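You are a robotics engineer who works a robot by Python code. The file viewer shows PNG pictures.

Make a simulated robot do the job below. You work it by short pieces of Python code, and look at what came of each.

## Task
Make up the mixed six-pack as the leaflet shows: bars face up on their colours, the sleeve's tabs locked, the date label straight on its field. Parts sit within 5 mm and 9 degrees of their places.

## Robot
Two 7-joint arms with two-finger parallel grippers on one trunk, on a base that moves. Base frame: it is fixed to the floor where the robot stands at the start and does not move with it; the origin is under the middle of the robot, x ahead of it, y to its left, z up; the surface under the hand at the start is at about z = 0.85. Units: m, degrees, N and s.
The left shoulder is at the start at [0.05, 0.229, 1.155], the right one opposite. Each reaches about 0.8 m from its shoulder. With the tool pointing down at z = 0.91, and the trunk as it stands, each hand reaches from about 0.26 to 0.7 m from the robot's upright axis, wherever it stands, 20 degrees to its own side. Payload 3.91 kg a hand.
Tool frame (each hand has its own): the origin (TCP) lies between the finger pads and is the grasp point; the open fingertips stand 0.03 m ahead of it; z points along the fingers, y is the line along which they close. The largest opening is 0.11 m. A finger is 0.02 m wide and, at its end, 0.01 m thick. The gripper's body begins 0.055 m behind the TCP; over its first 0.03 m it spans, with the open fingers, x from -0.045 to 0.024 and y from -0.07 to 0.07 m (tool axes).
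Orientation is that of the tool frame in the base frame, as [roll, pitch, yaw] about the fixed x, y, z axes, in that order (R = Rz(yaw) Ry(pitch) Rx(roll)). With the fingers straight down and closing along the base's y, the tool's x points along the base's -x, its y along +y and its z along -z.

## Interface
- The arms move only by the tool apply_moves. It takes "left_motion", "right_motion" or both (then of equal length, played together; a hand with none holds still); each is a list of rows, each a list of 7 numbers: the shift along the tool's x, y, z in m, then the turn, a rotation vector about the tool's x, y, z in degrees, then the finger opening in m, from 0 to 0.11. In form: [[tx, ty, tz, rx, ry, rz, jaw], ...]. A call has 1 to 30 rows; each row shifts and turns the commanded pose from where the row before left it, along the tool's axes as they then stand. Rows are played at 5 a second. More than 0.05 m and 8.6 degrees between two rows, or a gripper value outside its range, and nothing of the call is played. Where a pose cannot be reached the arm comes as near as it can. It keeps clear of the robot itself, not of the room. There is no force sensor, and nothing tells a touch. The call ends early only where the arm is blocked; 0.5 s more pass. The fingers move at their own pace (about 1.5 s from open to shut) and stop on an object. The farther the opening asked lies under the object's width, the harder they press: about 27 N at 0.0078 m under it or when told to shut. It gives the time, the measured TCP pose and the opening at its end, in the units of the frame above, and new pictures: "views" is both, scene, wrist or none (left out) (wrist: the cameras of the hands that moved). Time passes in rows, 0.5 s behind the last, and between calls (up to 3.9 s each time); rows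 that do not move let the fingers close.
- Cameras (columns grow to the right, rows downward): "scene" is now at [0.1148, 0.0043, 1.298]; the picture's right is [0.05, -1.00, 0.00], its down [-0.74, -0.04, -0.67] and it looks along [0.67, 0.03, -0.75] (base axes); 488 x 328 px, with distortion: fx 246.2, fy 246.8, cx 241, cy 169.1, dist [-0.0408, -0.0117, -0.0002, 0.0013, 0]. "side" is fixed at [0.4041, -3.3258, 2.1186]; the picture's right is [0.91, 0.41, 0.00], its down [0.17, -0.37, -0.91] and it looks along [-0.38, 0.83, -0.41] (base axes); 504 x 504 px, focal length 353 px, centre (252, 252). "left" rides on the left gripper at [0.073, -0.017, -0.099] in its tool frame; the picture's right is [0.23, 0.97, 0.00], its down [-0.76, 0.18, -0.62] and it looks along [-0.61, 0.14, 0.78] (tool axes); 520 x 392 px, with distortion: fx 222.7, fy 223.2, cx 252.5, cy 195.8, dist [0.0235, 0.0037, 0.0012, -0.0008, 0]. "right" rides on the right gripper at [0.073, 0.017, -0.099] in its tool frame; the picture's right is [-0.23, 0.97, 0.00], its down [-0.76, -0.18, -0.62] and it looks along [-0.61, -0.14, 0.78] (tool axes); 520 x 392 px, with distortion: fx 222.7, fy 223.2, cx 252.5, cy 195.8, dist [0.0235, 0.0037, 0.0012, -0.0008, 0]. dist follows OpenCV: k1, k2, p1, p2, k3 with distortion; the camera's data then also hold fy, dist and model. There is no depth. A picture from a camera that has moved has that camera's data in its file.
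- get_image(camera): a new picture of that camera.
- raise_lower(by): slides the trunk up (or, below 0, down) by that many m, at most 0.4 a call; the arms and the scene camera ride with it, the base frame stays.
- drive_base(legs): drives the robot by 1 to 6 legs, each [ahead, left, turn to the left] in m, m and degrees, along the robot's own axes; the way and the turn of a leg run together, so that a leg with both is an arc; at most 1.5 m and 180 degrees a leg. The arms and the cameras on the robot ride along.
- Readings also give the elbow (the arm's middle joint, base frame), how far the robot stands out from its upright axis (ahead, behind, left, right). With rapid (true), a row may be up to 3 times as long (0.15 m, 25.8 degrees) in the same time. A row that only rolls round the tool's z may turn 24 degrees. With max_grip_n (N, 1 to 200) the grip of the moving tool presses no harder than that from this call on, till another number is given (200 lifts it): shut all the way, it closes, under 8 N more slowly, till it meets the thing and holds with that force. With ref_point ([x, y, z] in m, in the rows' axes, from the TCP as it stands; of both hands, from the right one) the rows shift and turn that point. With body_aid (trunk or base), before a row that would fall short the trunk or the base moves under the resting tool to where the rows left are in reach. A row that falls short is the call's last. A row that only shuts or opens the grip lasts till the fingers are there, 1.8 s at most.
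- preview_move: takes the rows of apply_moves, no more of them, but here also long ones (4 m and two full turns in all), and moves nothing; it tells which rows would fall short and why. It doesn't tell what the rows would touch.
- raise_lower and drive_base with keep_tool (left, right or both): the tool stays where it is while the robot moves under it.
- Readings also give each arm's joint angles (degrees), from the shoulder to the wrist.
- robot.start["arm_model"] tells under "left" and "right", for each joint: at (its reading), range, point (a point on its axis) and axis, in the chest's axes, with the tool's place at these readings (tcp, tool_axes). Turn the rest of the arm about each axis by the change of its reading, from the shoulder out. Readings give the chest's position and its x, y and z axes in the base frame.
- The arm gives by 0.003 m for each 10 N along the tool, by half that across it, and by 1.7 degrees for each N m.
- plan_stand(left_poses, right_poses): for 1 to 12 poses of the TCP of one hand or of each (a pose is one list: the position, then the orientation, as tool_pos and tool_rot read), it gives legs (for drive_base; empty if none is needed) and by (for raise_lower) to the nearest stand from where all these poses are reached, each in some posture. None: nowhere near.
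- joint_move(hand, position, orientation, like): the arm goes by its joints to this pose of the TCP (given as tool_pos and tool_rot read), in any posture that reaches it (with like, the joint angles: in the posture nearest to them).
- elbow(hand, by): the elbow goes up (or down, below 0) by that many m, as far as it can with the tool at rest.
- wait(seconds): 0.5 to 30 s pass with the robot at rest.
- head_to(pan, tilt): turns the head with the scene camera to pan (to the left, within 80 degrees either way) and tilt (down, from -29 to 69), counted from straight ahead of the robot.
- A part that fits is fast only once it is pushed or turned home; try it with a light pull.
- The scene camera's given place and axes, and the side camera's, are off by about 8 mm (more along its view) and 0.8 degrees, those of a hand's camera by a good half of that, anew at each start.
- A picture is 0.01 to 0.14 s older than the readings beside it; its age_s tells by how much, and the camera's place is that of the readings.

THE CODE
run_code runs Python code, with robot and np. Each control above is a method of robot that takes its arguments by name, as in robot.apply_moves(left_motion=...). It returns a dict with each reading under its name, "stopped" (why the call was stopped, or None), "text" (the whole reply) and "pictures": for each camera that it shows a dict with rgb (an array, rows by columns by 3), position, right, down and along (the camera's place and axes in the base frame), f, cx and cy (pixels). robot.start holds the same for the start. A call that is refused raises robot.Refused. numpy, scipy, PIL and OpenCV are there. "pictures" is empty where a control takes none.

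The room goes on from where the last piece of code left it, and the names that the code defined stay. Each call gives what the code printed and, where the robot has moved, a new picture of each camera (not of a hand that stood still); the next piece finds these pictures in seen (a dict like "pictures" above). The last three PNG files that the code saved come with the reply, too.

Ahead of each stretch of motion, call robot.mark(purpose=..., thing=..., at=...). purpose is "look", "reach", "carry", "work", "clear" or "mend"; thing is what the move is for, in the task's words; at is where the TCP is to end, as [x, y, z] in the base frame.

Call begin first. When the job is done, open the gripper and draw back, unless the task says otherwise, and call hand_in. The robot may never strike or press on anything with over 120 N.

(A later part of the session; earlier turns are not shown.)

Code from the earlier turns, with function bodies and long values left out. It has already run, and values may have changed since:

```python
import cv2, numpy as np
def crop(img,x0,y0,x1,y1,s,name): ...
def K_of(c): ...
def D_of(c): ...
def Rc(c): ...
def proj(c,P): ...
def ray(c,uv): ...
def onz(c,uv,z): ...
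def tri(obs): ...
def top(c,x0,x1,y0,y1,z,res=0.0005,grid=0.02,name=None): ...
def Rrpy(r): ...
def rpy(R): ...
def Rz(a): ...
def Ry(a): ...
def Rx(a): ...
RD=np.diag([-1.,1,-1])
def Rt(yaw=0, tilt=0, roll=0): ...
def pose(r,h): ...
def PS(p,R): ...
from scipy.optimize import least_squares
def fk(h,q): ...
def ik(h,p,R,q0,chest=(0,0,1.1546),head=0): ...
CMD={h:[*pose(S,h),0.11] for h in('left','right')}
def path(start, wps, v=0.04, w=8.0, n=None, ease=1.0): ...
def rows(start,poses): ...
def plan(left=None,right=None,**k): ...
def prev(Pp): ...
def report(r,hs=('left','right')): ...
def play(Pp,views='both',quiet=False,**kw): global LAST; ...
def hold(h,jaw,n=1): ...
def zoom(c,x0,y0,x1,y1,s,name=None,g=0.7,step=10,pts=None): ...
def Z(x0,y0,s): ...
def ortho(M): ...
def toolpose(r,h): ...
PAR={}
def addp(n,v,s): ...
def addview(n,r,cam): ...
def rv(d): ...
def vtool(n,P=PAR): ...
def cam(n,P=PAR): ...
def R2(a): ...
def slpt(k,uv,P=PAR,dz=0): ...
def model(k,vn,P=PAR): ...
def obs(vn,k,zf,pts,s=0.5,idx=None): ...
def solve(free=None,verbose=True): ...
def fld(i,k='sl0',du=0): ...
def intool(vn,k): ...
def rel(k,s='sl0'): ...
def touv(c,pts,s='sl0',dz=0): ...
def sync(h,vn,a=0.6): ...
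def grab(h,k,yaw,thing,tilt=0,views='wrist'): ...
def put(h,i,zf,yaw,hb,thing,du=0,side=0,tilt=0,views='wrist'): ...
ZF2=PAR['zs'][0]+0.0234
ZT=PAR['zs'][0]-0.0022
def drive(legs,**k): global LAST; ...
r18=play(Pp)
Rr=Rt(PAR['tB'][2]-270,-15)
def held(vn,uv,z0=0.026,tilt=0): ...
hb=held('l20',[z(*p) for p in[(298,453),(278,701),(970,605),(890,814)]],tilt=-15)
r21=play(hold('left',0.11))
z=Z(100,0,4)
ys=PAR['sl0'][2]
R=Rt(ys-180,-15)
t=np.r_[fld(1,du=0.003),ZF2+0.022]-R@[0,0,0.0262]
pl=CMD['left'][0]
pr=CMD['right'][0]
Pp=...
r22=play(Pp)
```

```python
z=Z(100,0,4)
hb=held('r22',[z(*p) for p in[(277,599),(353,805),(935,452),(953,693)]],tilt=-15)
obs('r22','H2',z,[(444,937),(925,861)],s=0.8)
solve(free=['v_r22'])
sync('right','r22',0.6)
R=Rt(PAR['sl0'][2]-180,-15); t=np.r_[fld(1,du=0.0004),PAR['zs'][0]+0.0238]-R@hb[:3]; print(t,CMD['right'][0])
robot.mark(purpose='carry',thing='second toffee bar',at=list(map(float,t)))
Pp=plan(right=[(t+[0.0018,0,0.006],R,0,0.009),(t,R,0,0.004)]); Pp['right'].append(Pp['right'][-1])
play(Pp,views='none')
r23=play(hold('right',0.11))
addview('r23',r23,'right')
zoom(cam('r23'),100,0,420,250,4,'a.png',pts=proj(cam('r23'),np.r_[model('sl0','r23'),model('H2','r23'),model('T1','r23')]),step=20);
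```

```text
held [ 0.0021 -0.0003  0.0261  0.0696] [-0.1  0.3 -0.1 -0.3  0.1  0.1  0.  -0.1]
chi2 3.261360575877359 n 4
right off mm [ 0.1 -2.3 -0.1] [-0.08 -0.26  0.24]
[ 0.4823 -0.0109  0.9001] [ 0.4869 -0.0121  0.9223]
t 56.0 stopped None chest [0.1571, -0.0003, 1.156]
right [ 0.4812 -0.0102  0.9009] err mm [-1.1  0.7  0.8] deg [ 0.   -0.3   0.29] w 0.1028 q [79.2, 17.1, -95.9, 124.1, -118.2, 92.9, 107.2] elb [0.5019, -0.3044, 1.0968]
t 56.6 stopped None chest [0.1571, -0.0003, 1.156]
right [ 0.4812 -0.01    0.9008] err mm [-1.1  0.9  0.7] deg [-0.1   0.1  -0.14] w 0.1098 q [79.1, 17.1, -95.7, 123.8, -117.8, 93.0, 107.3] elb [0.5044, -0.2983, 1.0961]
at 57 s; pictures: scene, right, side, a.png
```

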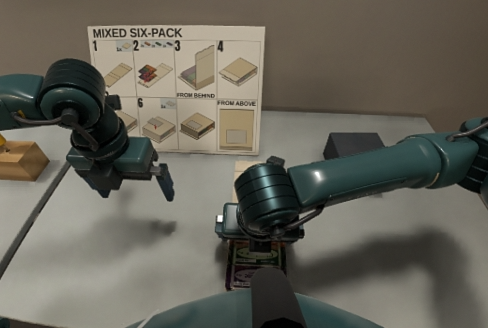

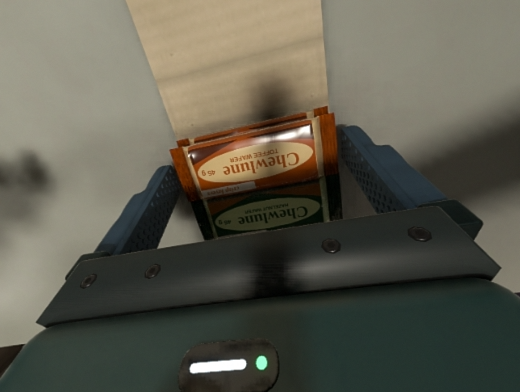

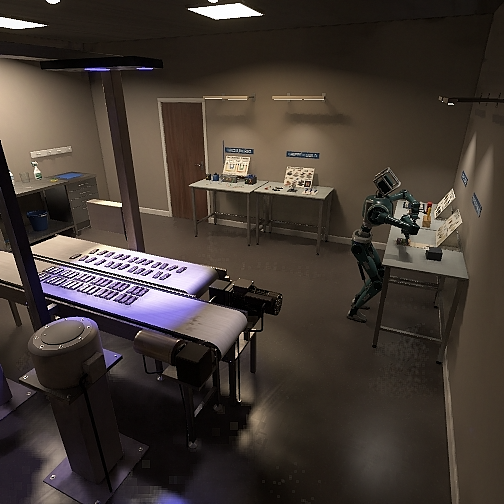

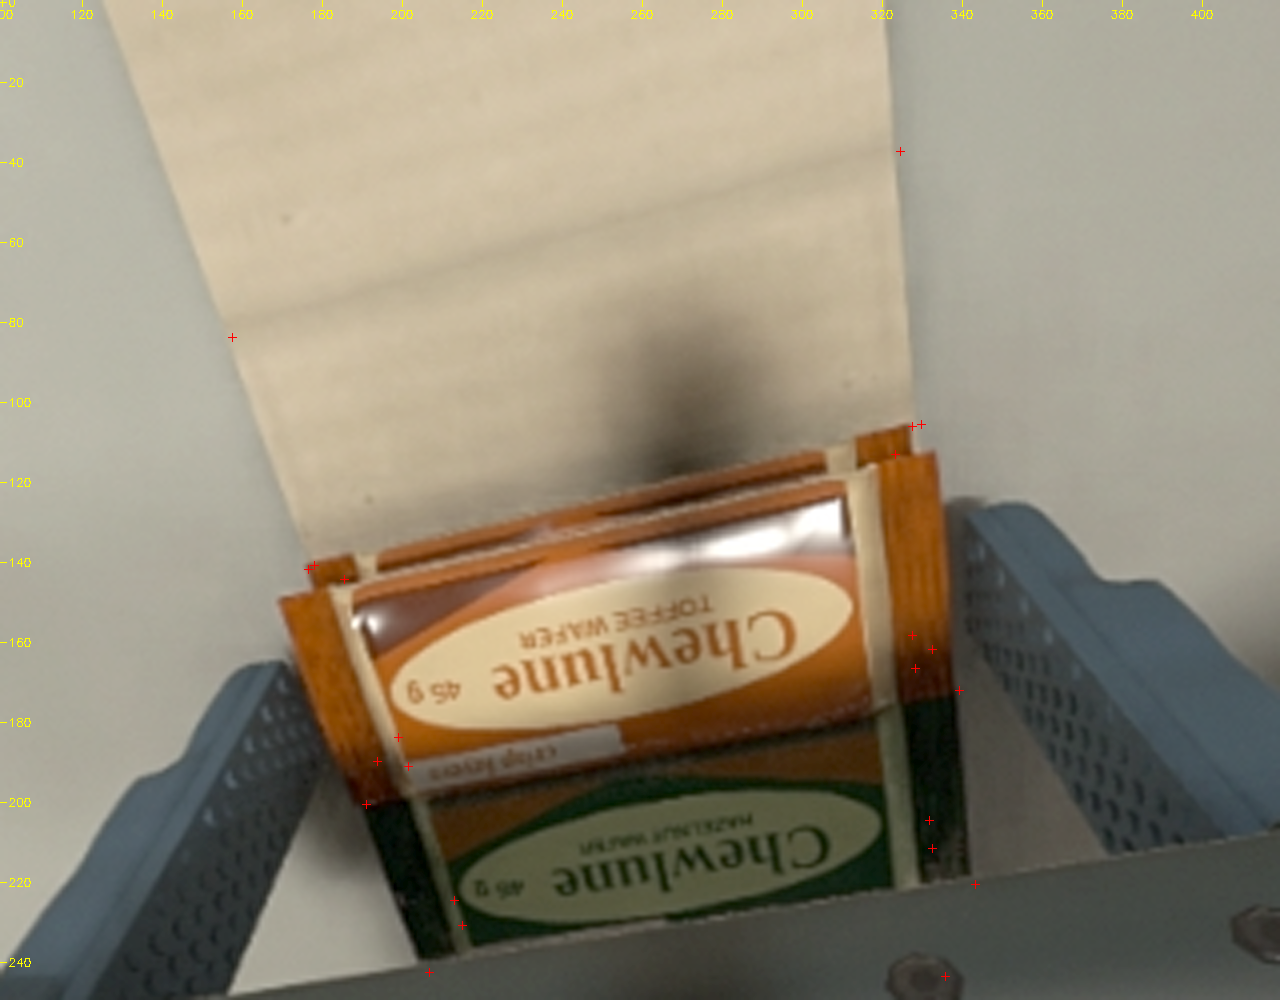

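```python
z=Z(100,0,4); addp('T2',[*fld(1),90,0.018],[.01,.01,10,.002]); obs('r23','T2',z,[(277,599),(353,805),(935,452),(953,693)]); obs('r23','T1',z,[(309,562),(911,426)])
solve(free=['T2','T1','v_r23','v_l21']); print(rel('T2'),rel('T1'))
z=Z(10,150,8); c=cam('r18')
print('flap',touv(c,[z(152,160),z(228,186),z(250,173),z(412,243),z(428,269),z(545,319),z(572,307),z(720,372),z(735,394),z(845,442),z(870,430),z(143,400),z(785,648)]))
print('lip',onz(c,[z(675,226),z(0,66),z(705,196),z(680,205)],ZT))
zz=Z(80,15,7)
print('leaflet top',tri([(cam('s12'),Z(225,0,8)(321,52)),(cam('s17'),zz(1297,85))]),'bottom',tri([(cam('s12'),Z(225,0,8)(273,952)),(cam('s17'),zz(1249,984))]))
addview('s18',r18,'scene')
zoom(cam('s18'),315,125,400,195,14,'a.png',pts=None)
zoom(cam('s0'),310,90,385,145,14,'b.png',pts=None)
zoom(cam('s18'),220,145,300,300,7,'c.png',pts=proj(cam('s18'),model('sl0','s18')));
```

```text
res l21 T1 [2, 3, 0, 1] [[-0.3, 1.3], [0.4, -2.1], [0.4, 0.2], [-0.4, 0.2]]
chi2 37.97672918603403 n 24
T1 [ 0.4925 -0.0103 90.0004  0.0042] +- [0.0003 0.0002 0.1483 0.0004]
T2 [ 0.4895 -0.0097 89.7815  0.0192] +- [0.0004 0.0003 0.1865 0.0006]
(array([37.3,  0.9]), np.float64(-0.1)) (array([40.3,  0.3]), np.float64(0.1))
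flap [[253.   55.6]
 [253.6  47.4]
 [256.6  45.2]
 [256.2  27.2]
 [253.6  25.2]
 [253.3  11.6]
 [256.5   8.9]
 [256.1  -8.7]
 [253.9 -10.9]
 [253.6 -24.5]
 [256.7 -26.9]
 [218.7  54.9]
 [219.4 -23.6]]
lip [[ 0.7236 -0.0103  0.8494]
 [ 0.7077  0.0628  0.8494]
 [ 0.7291 -0.0129  0.8494]
 [ 0.7266 -0.0104  0.8494]]
leaflet top (array([ 0.8644, -0.0138,  1.1172]), [array([-0.2,  0. ]), array([ 0.2, -0. ])]) bottom (array([ 0.7317, -0.0132,  0.8487]), [array([-0.1, -0. ]), array([0.1, 0. ])])
at 57 s; pictures: a.png, b.png, c.png
```

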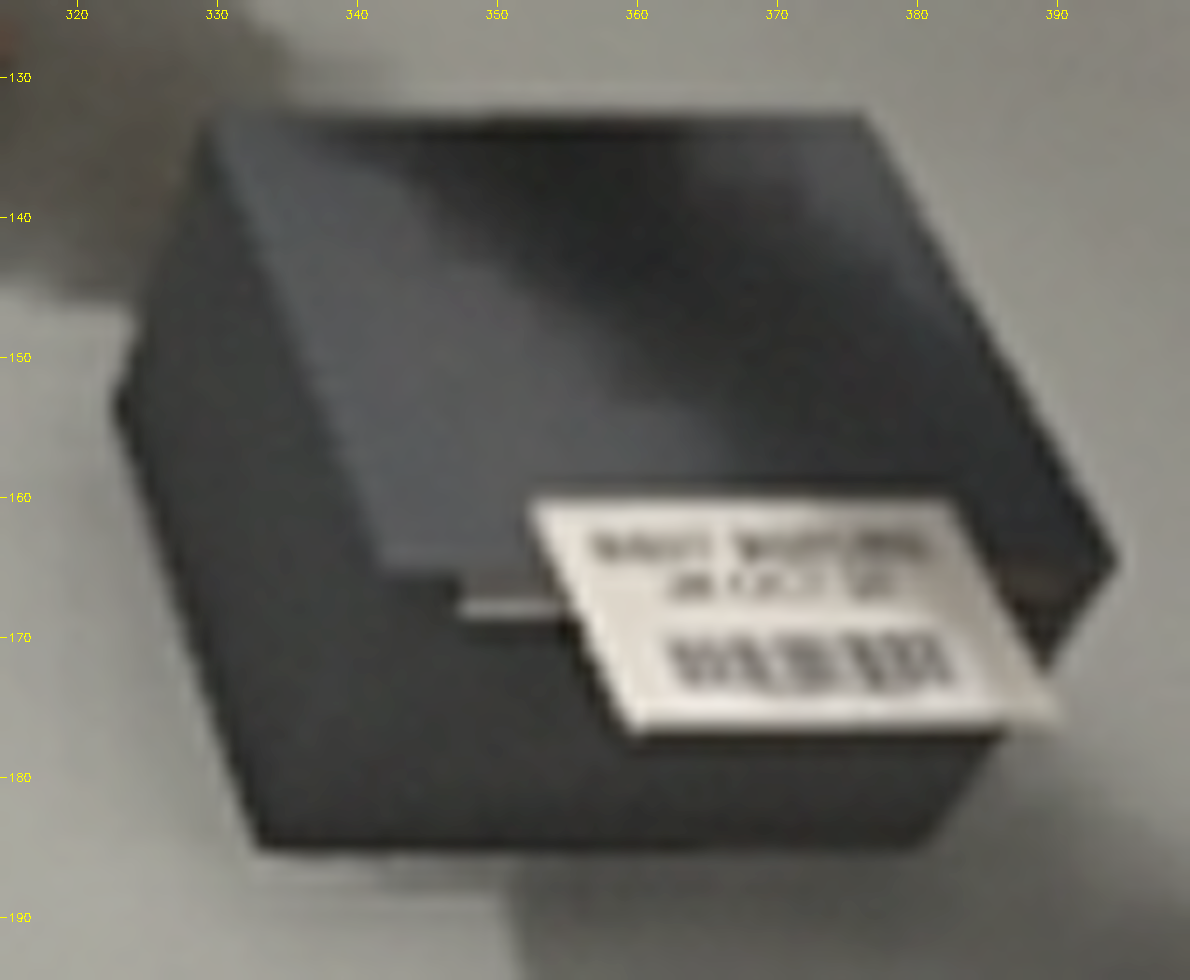

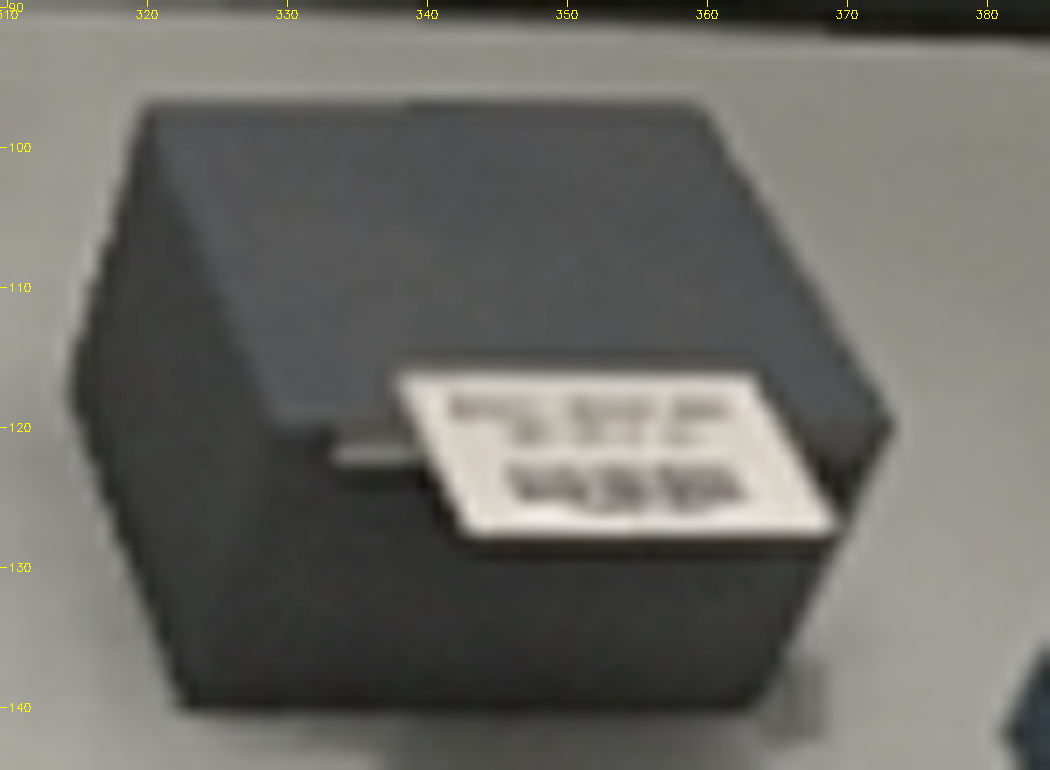

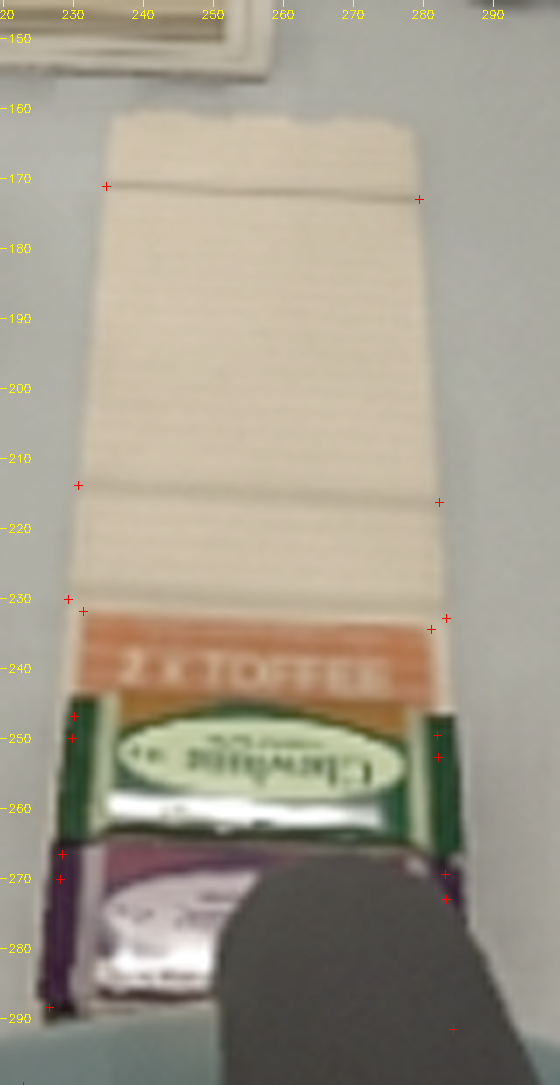

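```python
zl=Z(180,60,7); za=Z(315,125,14); zb=Z(310,90,14)
LAB=[]
for a,b,c_ in zip([(386,156),(1037,320),(875,701),(320,580)],[(527,497),(945,497),(1068,728),(633,735)],[(393,372),(755,372),(842,534),(468,537)]):
    p,e=tri([(cam('r17'),zl(*a)),(cam('s18'),za(*b)),(cam('s0'),zb(*c_))]); LAB.append(p); print(p,e)
LAB=np.array(LAB)
print('peel plate',onz(cam('r17'),[zl(195,325),zl(1102,533),zl(200,250)],LAB[:,2].mean()-0.001))
pr=CMD['right'][0]; Rp=Rt(-180,-2)
def tip2tcp(tip,R): return np.array(tip)-R@[0,0,0.03]
t=tip2tcp([0.7225,-0.045,0.874],Rp)
Pp=plan(right=[(pr+[0,0,0.035],Rt(-180,-15),0.11,0.018),([0.56,-0.025,0.95],Rt(-180,-10),0.04,0.03),([0.67,-0.043,0.94],Rt(-180,-4),0.0,0.03),(t,Rp,0.0,0.022)])
prev(Pp)
robot.mark(purpose='reach',thing="sleeve's far end",at=list(map(float,t)))
r24=play(Pp)
addview('r24',r24,'right')
zoom(cam('r24'),100,50,420,280,4,'a.png',pts=proj(cam('r24'),slpt('sl0',[[0.2563,-0.045],[0.2563,-0.027],[0.2563,0.045],[0.2563,0.027],[0.2563,0.009],[0.2563,-0.009],[0.2534,0.055],[0.2534,-0.055]])),step=20);
```

```text
[ 0.6522 -0.2144  0.9248] [array([-0.3, -0.2]), array([-0., -0.]), array([0.1, 0. ])]
[ 0.6562 -0.2815  0.925 ] [array([1. , 0.8]), array([ 0.1, -0.1]), array([-0.4,  0.2])]
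[ 0.611  -0.2855  0.9229] [array([1. , 0.9]), array([-0.2, -0.2]), array([-0.3,  0.2])]
[ 0.6067 -0.2186  0.9225] [array([0.9, 0.9]), array([-0.6, -0.2]), array([0. , 0.1])]
peel plate [[ 0.6309 -0.1996  0.9228]
 [ 0.6379 -0.2993  0.9228]
 [ 0.6381 -0.1989  0.9228]]
{'right': 13}
every row is in reach
t 59.7 stopped None chest [0.1575, 0.0006, 1.158]
right [ 0.7199 -0.0452  0.9036] err mm [-1.6 -0.2 -0.4] deg [0.2  0.   0.11] w 0.071 q [81.3, 10.7, -87.1, 62.1, -99.5, 85.8, 51.3] elb [0.5122, -0.2663, 1.1088]
at 61 s; pictures: scene, right, side, a.png
```

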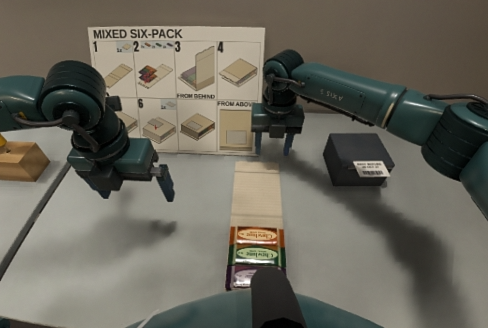

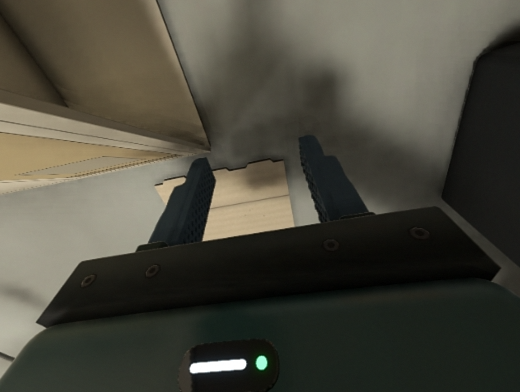

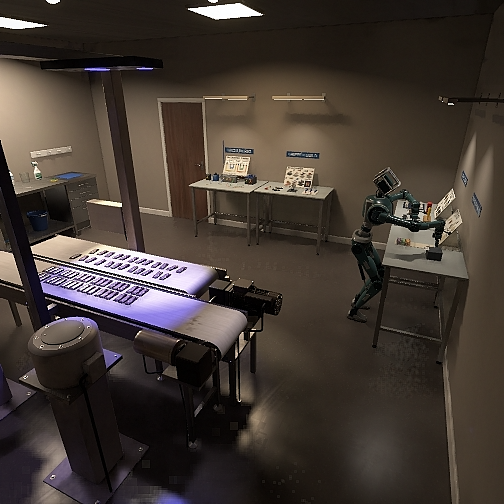

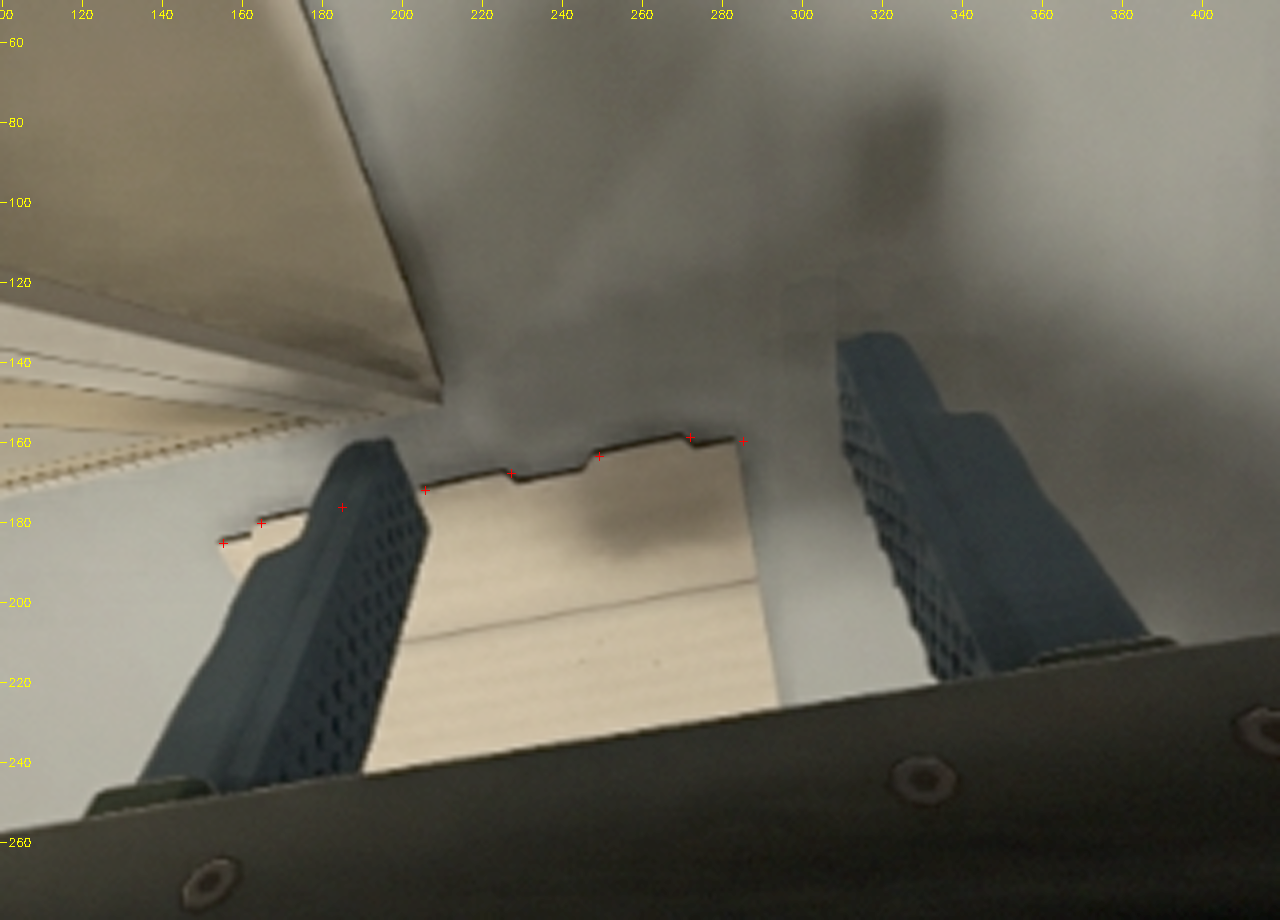

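```python
z=Z(100,50,4)
addp('pt_tab',slpt('sl0',[[0.2563,-0.045],[0.2563,-0.027],[0.2563,-0.009],[0.2534,-0.055],[0.219,-0.055]]).ravel(),0.0005)
obs('r24','pt_tab',z,[(684,437),(596,455),(507,472),(737,441),(757,579)],idx=[0,1,2,3,4])
solve(free=['pt_tab','v_r24']); sync('right','r24',0.7)
robot.mark(purpose='reach',thing="sleeve's far end",at=[0.7205,-0.045,0.8795])
r=play(hold('right',0.0),views='none',max_grip_n=200)
assert r['right_width']<0.01
t=tip2tcp([0.7215,-0.045,ZT-0.0003],Rp)
Pp=plan(right=[(t+[0,0,0.005],Rp,0,0.01),(t,Rp,0,0.003)]); Pp['right'].append(Pp['right'][-1])
r25=play(Pp)
addview('r25',r25,'right')
zoom(cam('r25'),170,80,350,250,7,'a.png',pts=proj(cam('r25'),PAR['pt_tab'].reshape(-1,3)),step=20); print(vtool('r25'))
```

```text
chi2 5.089230424936818 n 10
pt_tab [ 0.7085 -0.0559  0.8516  0.7085 -0.0382  0.8516  0.7086 -0.02    0.8516  0.7055 -0.0658  0.8517  0.6713 -0.0654  0.8515] +- [0.0004 0.0003 0.0005 0.0004 0.0004 0.0005 0.0004 0.0004 0.0005 0.0004 0.0003 0.0005 0.0004 0.0004 0.0005]
right off mm [-1.2 -1.1  0.5] [0.16 0.1  0.11]
t 62.4 stopped None chest [0.1575, 0.0006, 1.158]
right [ 0.72   -0.0456  0.9036] err mm [-0.6  0.1 -0.7] deg [ 0.09 -0.07  0.03] w 0.0001 q [81.4, 10.6, -87.1, 62.0, -99.5, 85.8, 51.2] elb [0.5102, -0.2658, 1.1107]
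t 63.7 stopped None chest [0.1573, 0.0006, 1.158]
right [ 0.7211 -0.0444  0.8807] err mm [0.6 0.6 1.6] deg [0.2  0.   0.11] w 0.0001 q [79.2, 9.9, -88.1, 60.5, -100.6, 83.5, 50.7] elb [0.5091, -0.2625, 1.0996]
(array([ 0.7202, -0.0446,  0.8807]), array([[ 0.9994,  0.0018,  0.0333],
       [ 0.0016, -1.    ,  0.0036],
       [ 0.0333, -0.0035, -0.9994]]))
at 64 s; pictures: scene, right, side, a.png
```

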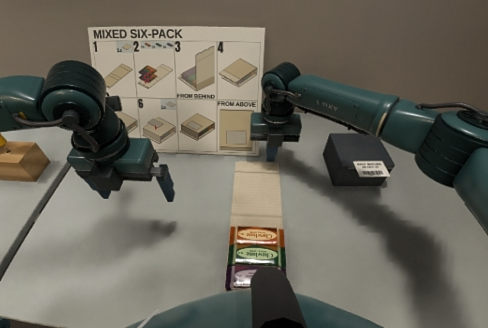

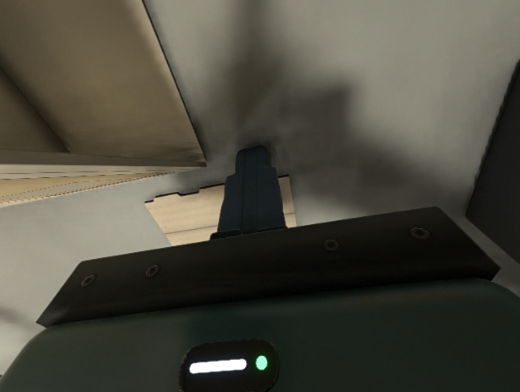

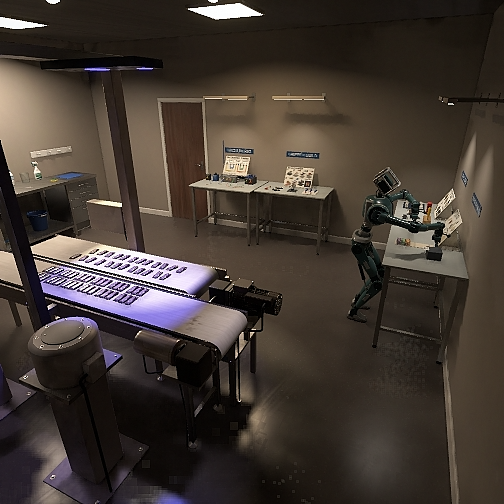

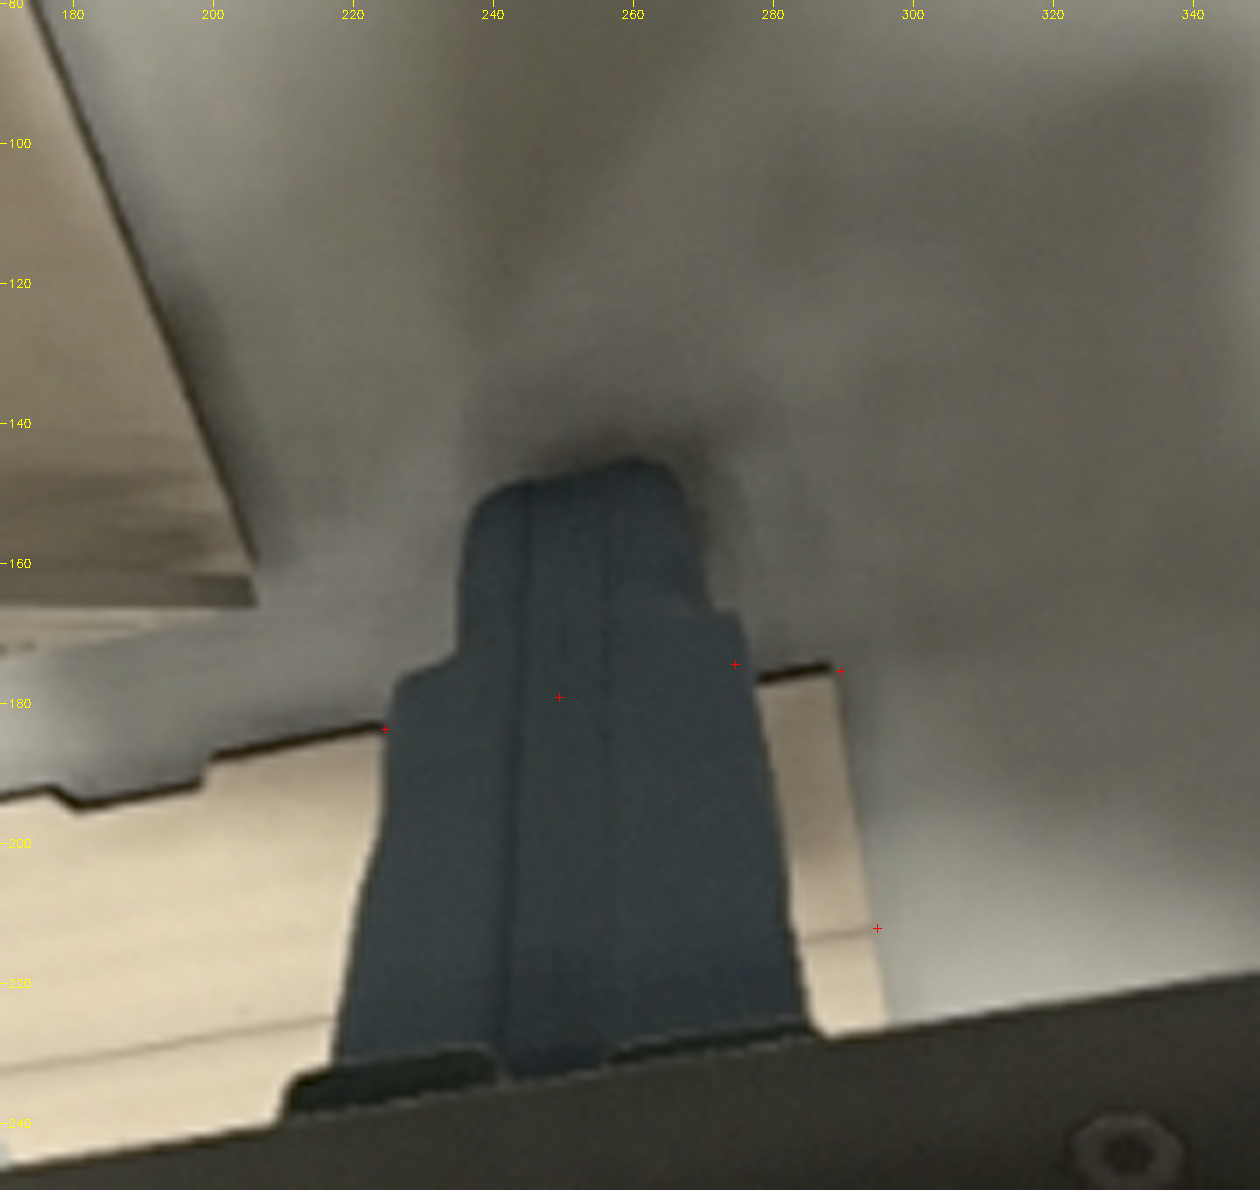

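```python
p=CMD['right'][0]; t=p+[-0.0055,0,0]
robot.mark(purpose='work',thing='sleeve (fold up)',at=list(map(float,t)))
r26=play({'right':[(p+[-0.002,0,0],Rp,0),(p+[-0.004,0,0],Rp,0),(t,Rp,0)]})
addview('r26',r26,'right')
zoom(cam('r26'),130,120,330,250,7,'a.png',pts=proj(cam('r26'),PAR['pt_tab'].reshape(-1,3)),step=20); print(vtool('r26')[0])
a=r25['pictures']['scene']['rgb'].astype(float); b=r26['pictures']['scene']['rgb'].astype(float)
d=np.clip(128+(b-a)*2,0,255).astype(np.uint8); zoom(np.hstack([b[140:300,210:310].astype(np.uint8),d[140:300,210:310]]),0,0,200,160,6,'b.png',g=1);
```

```text
t 64.7 stopped None chest [0.1573, 0.0006, 1.1581]
right [ 0.716  -0.0436  0.8809] err mm [1.  1.4 1.8] deg [0.2  0.   0.11] w 0.0001 q [79.1, 10.7, -88.2, 62.5, -100.9, 83.5, 52.0] elb [0.5092, -0.2654, 1.1]
[ 0.7159 -0.0436  0.8805]
at 65 s; pictures: scene, right, side, a.png, b.png
```

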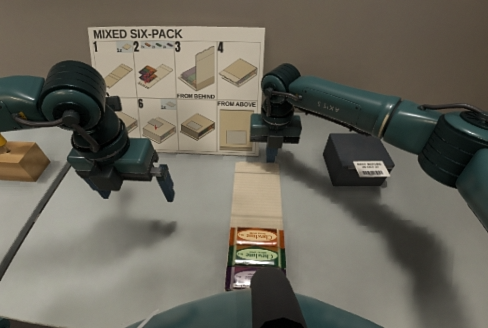

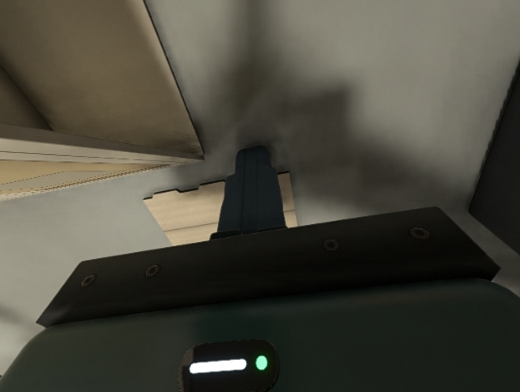

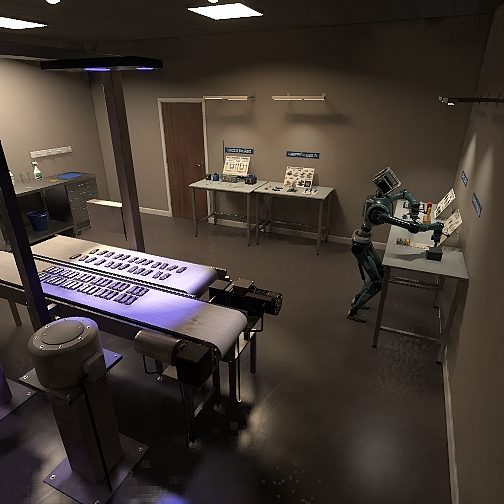

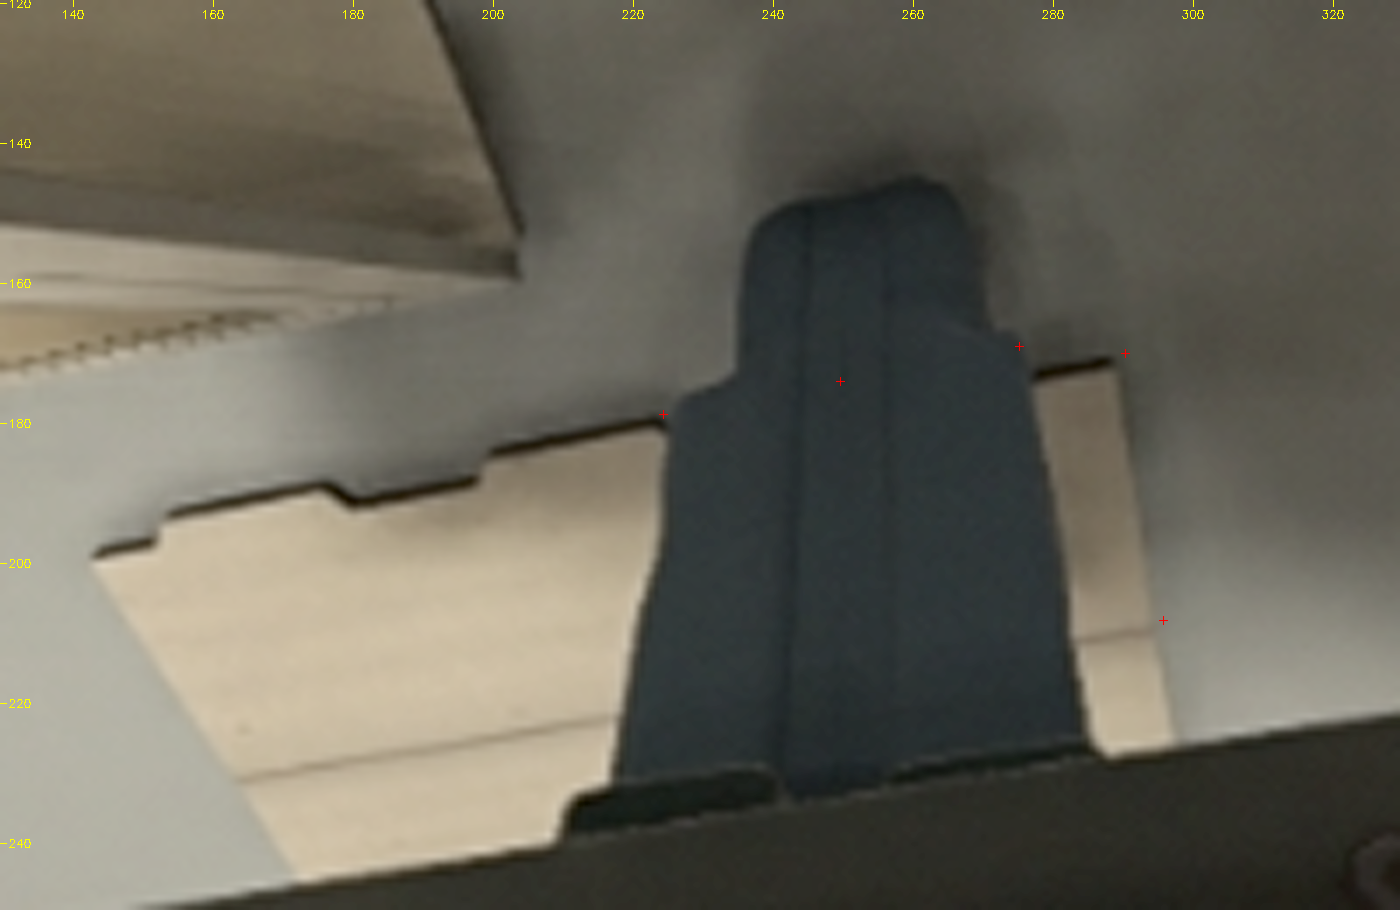

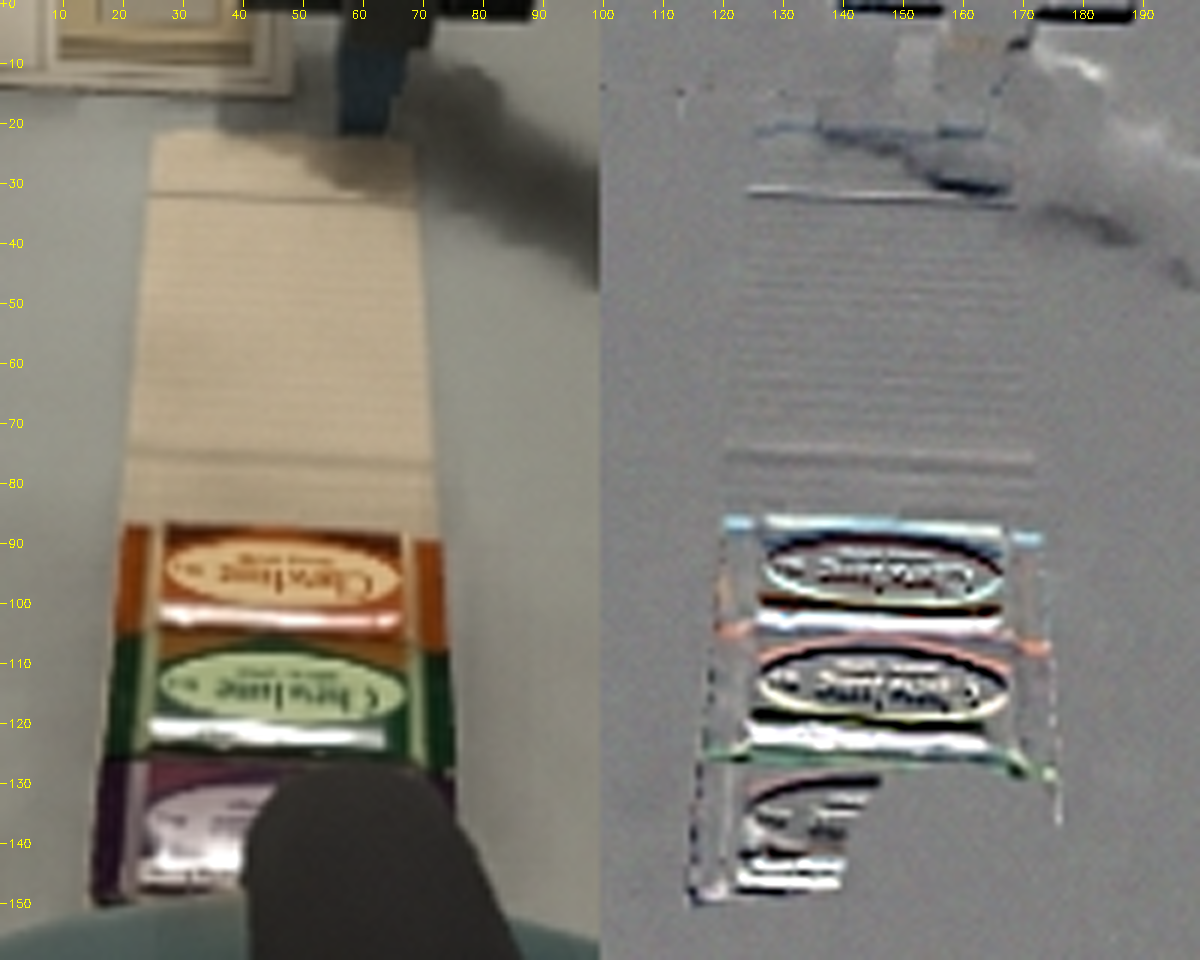

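```python
p=CMD['right'][0]
ah=[(0.8,0.8),(1.9,2.6),(3.2,5.5),(4.8,9.5),(6.7,14.5),(9,20.5),(11.6,27),(14.2,33),(16.2,37)]
Pp={'right':[(p+[-a/1000,0,h/1000],Rp,0) for a,h in ah]}
robot.mark(purpose='work',thing='sleeve (fold up)',at=list(map(float,Pp['right'][-1][0])))
r27=play(Pp)
addview('r27',r27,'right')
zoom(cam('r27'),110,100,350,260,6,'a.png',step=20); print(vtool('r27')[0])
zoom(r27['pictures']['scene'],200,110,320,300,6,'b.png',g=1)
zoom(seen['side'],385,215,455,265,14,'c.png',g=1);
```

```text
t 66.8 stopped None chest [0.1574, 0.0006, 1.158]
right [ 0.6986 -0.0425  0.9167] err mm [-0.2  2.5  0.6] deg [0.3  0.1  0.01] w 0.0001 q [82.0, 13.7, -86.8, 70.4, -99.2, 87.4, 56.4] elb [0.5077, -0.2816, 1.1158]
[ 0.6991 -0.0428  0.9167]
at 67 s; pictures: scene, right, side, a.png, b.png, c.png
```

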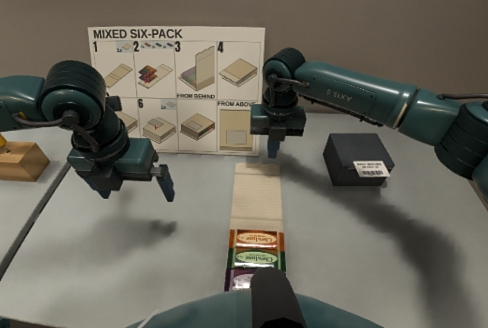

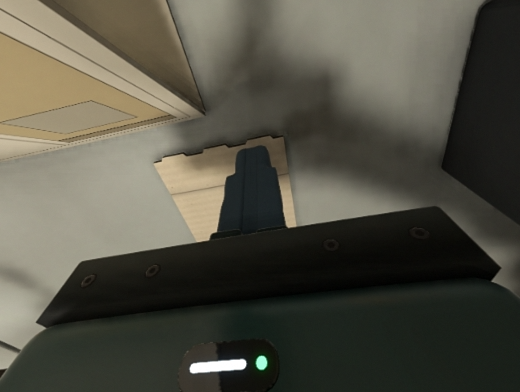

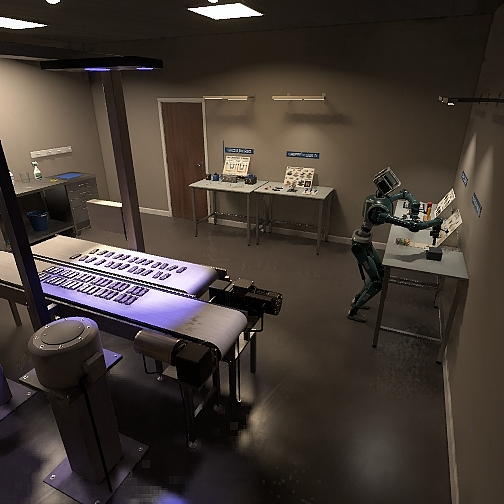

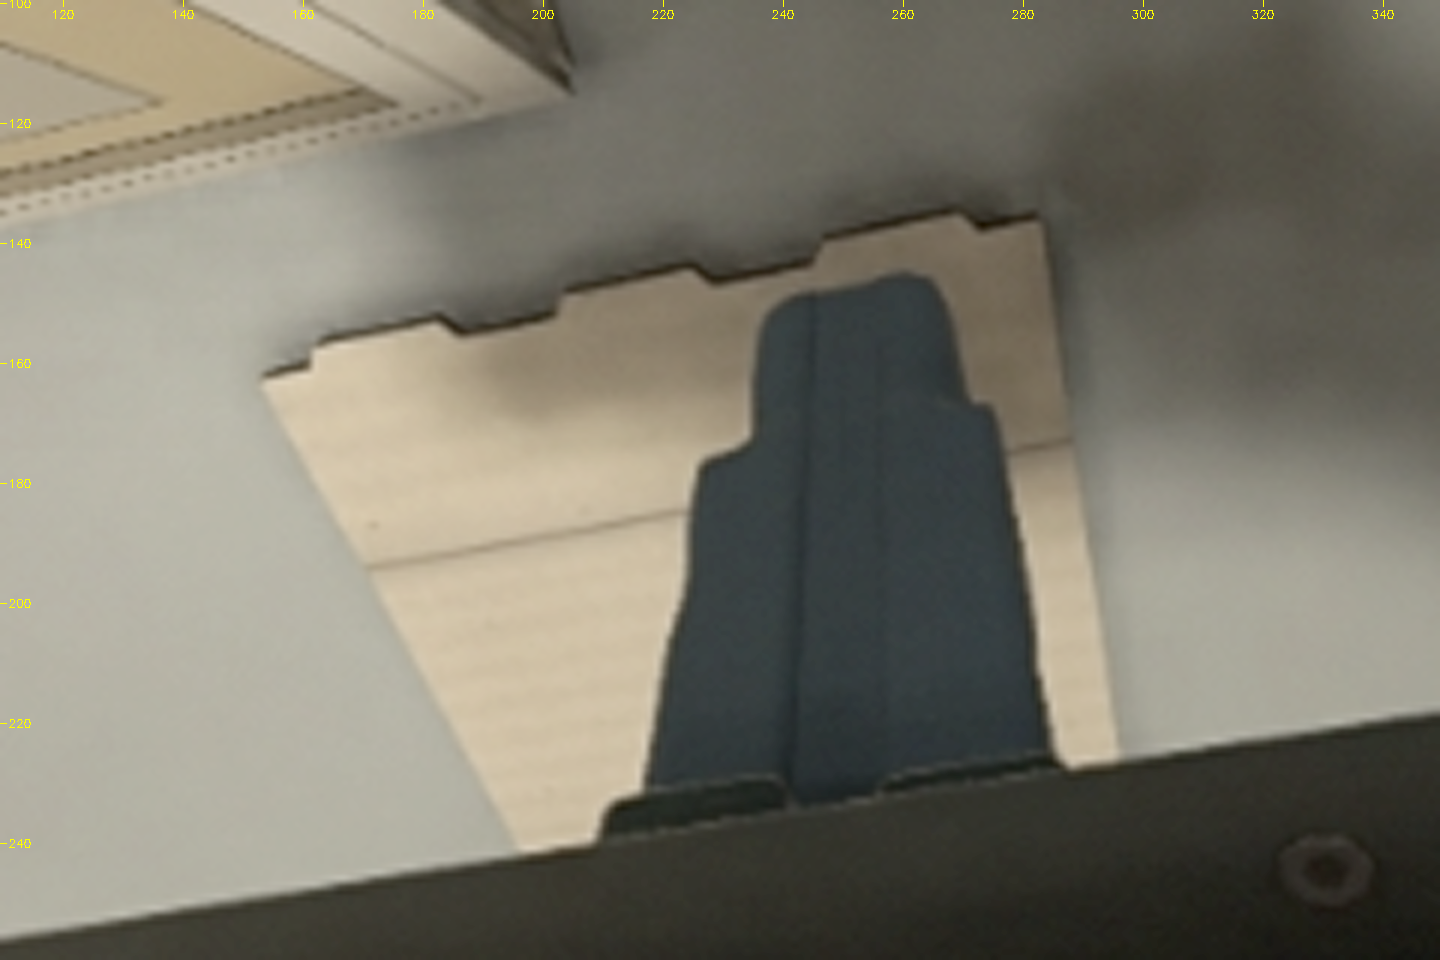

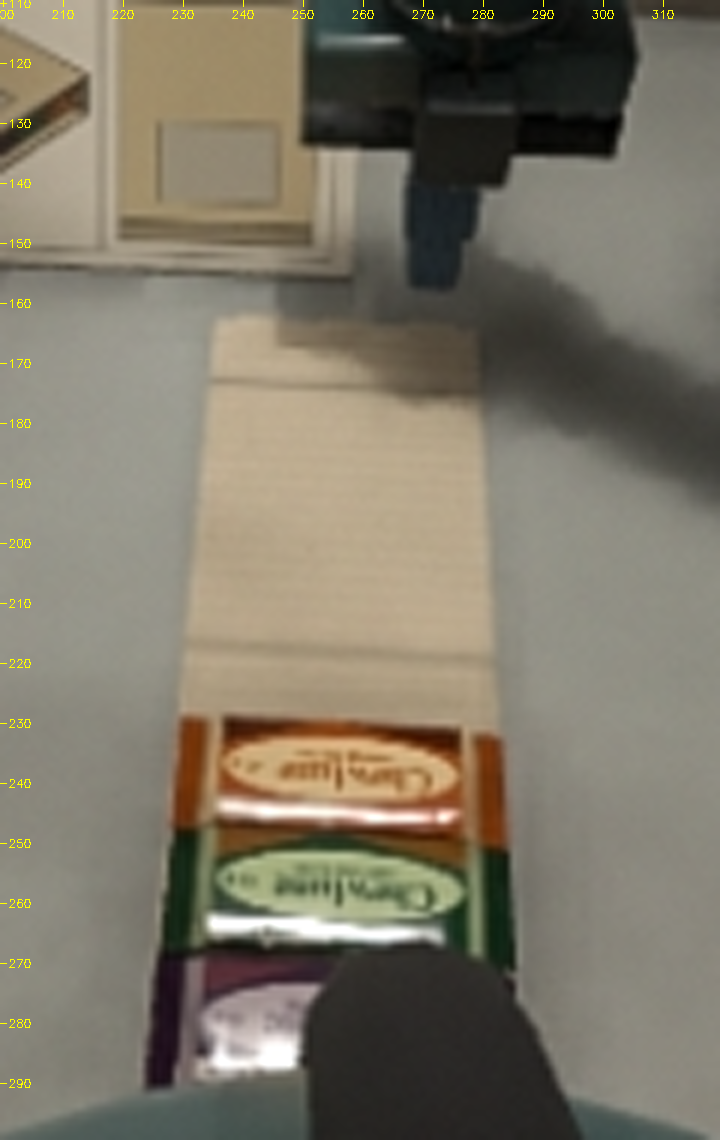

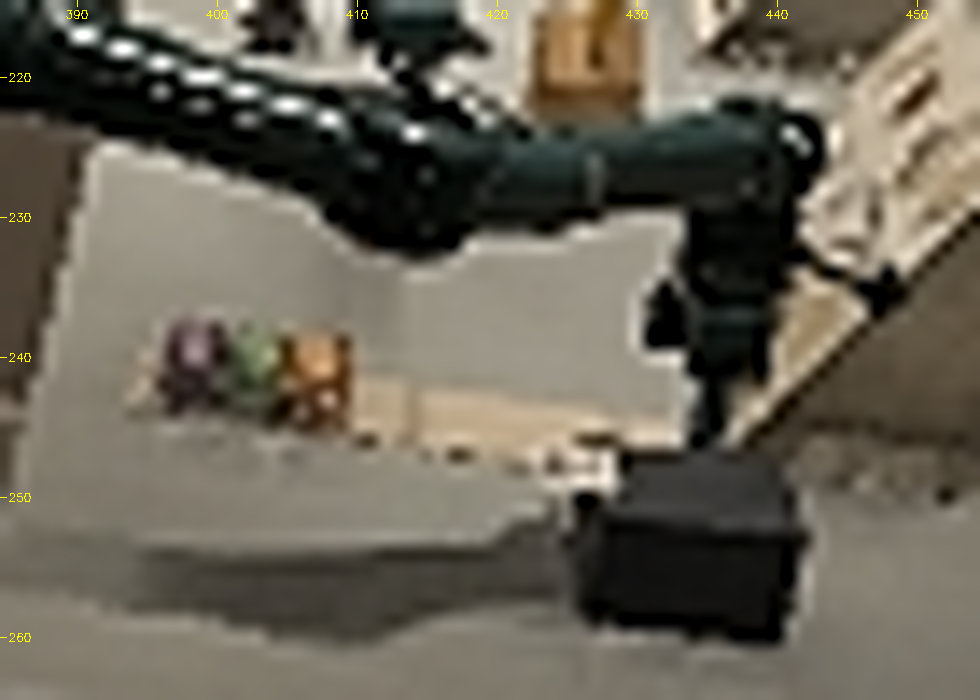

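```python
z=Z(110,100,6); c=cam('r27')
print('r27',touv(c,[z(262,379),z(322,345),z(438,321),z(563,296),z(692,270),z(822,242),z(960,214),z(1041,219),z(367,570),z(1072,438)]))
z=Z(130,120,7); c=cam('r26')
print('r26',touv(c,[z(92,560),z(168,519),z(325,489),z(490,458),z(658,427),z(1114,367),z(238,781),z(1153,629)]))
z=Z(170,80,7); c=cam('r25')
print('r25',touv(c,[z(212,762),z(833,672),z(870,933)]))
for r in (r25,r26,r27): print(toolpose(r,'right')[0])
zoom(cam('r27'),225,130,290,185,18,'a.png',g=0.4);
```

```text
r27 [[246.9  56.8]
 [250.   46. ]
 [249.8  28.8]
 [249.6  10.7]
 [249.3  -7.5]
 [249.3 -25.4]
 [249.  -43.8]
 [246.  -53.9]
 [212.7  57.1]
 [212.5 -53.4]]
r26 [[251.9  55.9]
 [255.1  45.4]
 [255.2  27.7]
 [255.1   9.7]
 [255.   -8.1]
 [252.  -53.5]
 [217.9  55.9]
 [218.2 -53.3]]
r25 [[256.4   9.6]
 [253.3 -54.2]
 [218.8 -53.7]]
[ 0.7202 -0.0446  0.8807]
[ 0.7159 -0.0436  0.8805]
[ 0.6991 -0.0428  0.9167]
at 67 s; pictures: a.png
```

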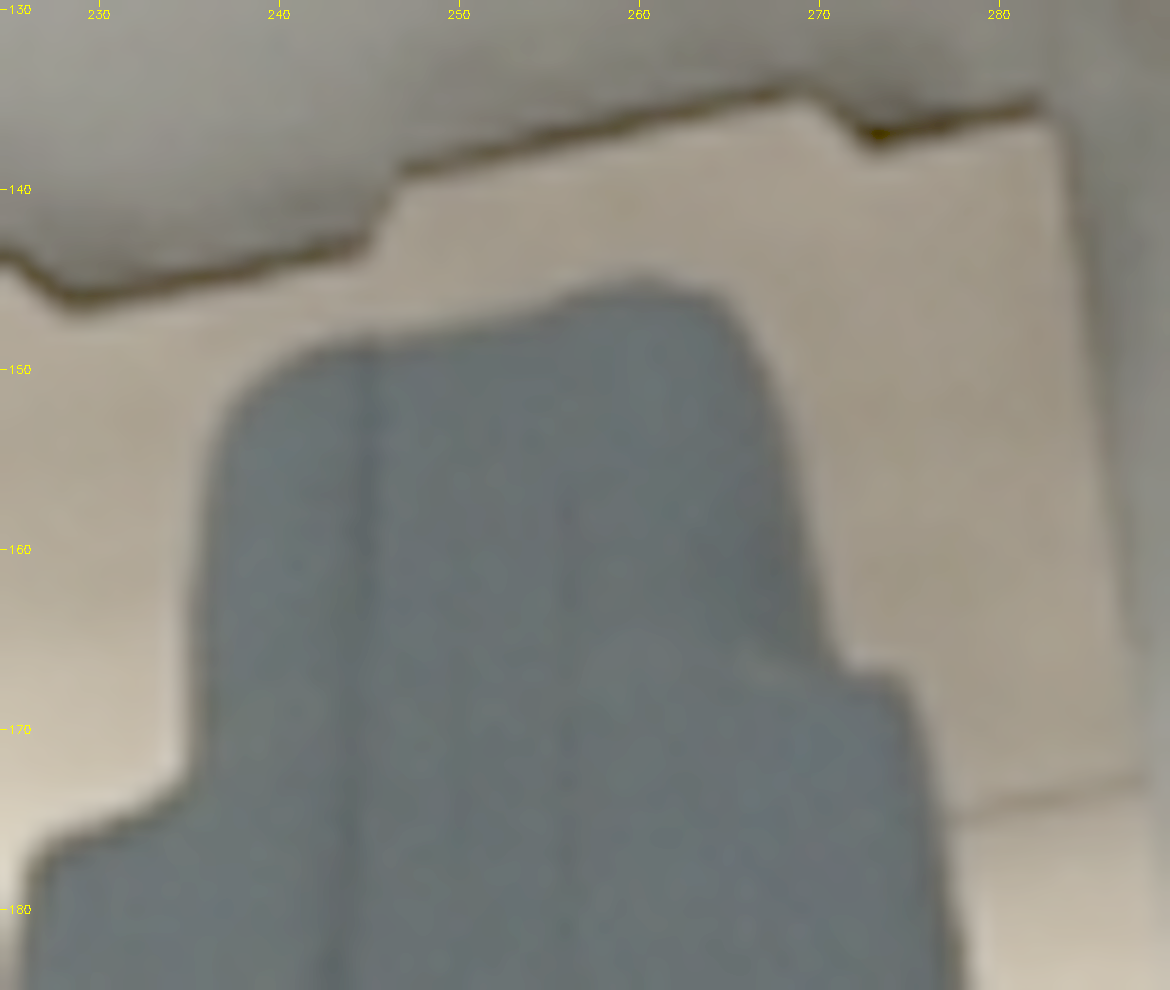

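```python
from scipy.ndimage import map_coordinates
def edge(c,A,nrm,half=0.004,ch=None):
    s=np.linspace(-half,half,81); prof=[]
    im=c['rgb'].astype(float); im=(im/255)**2.2
    f=(im[...,0]-im[...,2])/(im.sum(2)+1e-3) if ch=='hue' else im.mean(2)
    for a in A:
        uv=proj(c,a+s[:,None]*nrm); prof.append(map_coordinates(f,[uv[:,1],uv[:,0]],order=3))
    p=np.mean(prof,0); lo,hi=p[:12].mean(),p[-12:].mean(); q=(p-lo)/(hi-lo)
    return s,p,(half-np.trapezoid(q,s))*1000
import matplotlib
```

```text
Traceback (most recent call last):
  File "code38", line 11, in <module>
    import matplotlib
ModuleNotFoundError: No module named 'matplotlib'
at 67 s; pictures: none, as the robot has not moved
```

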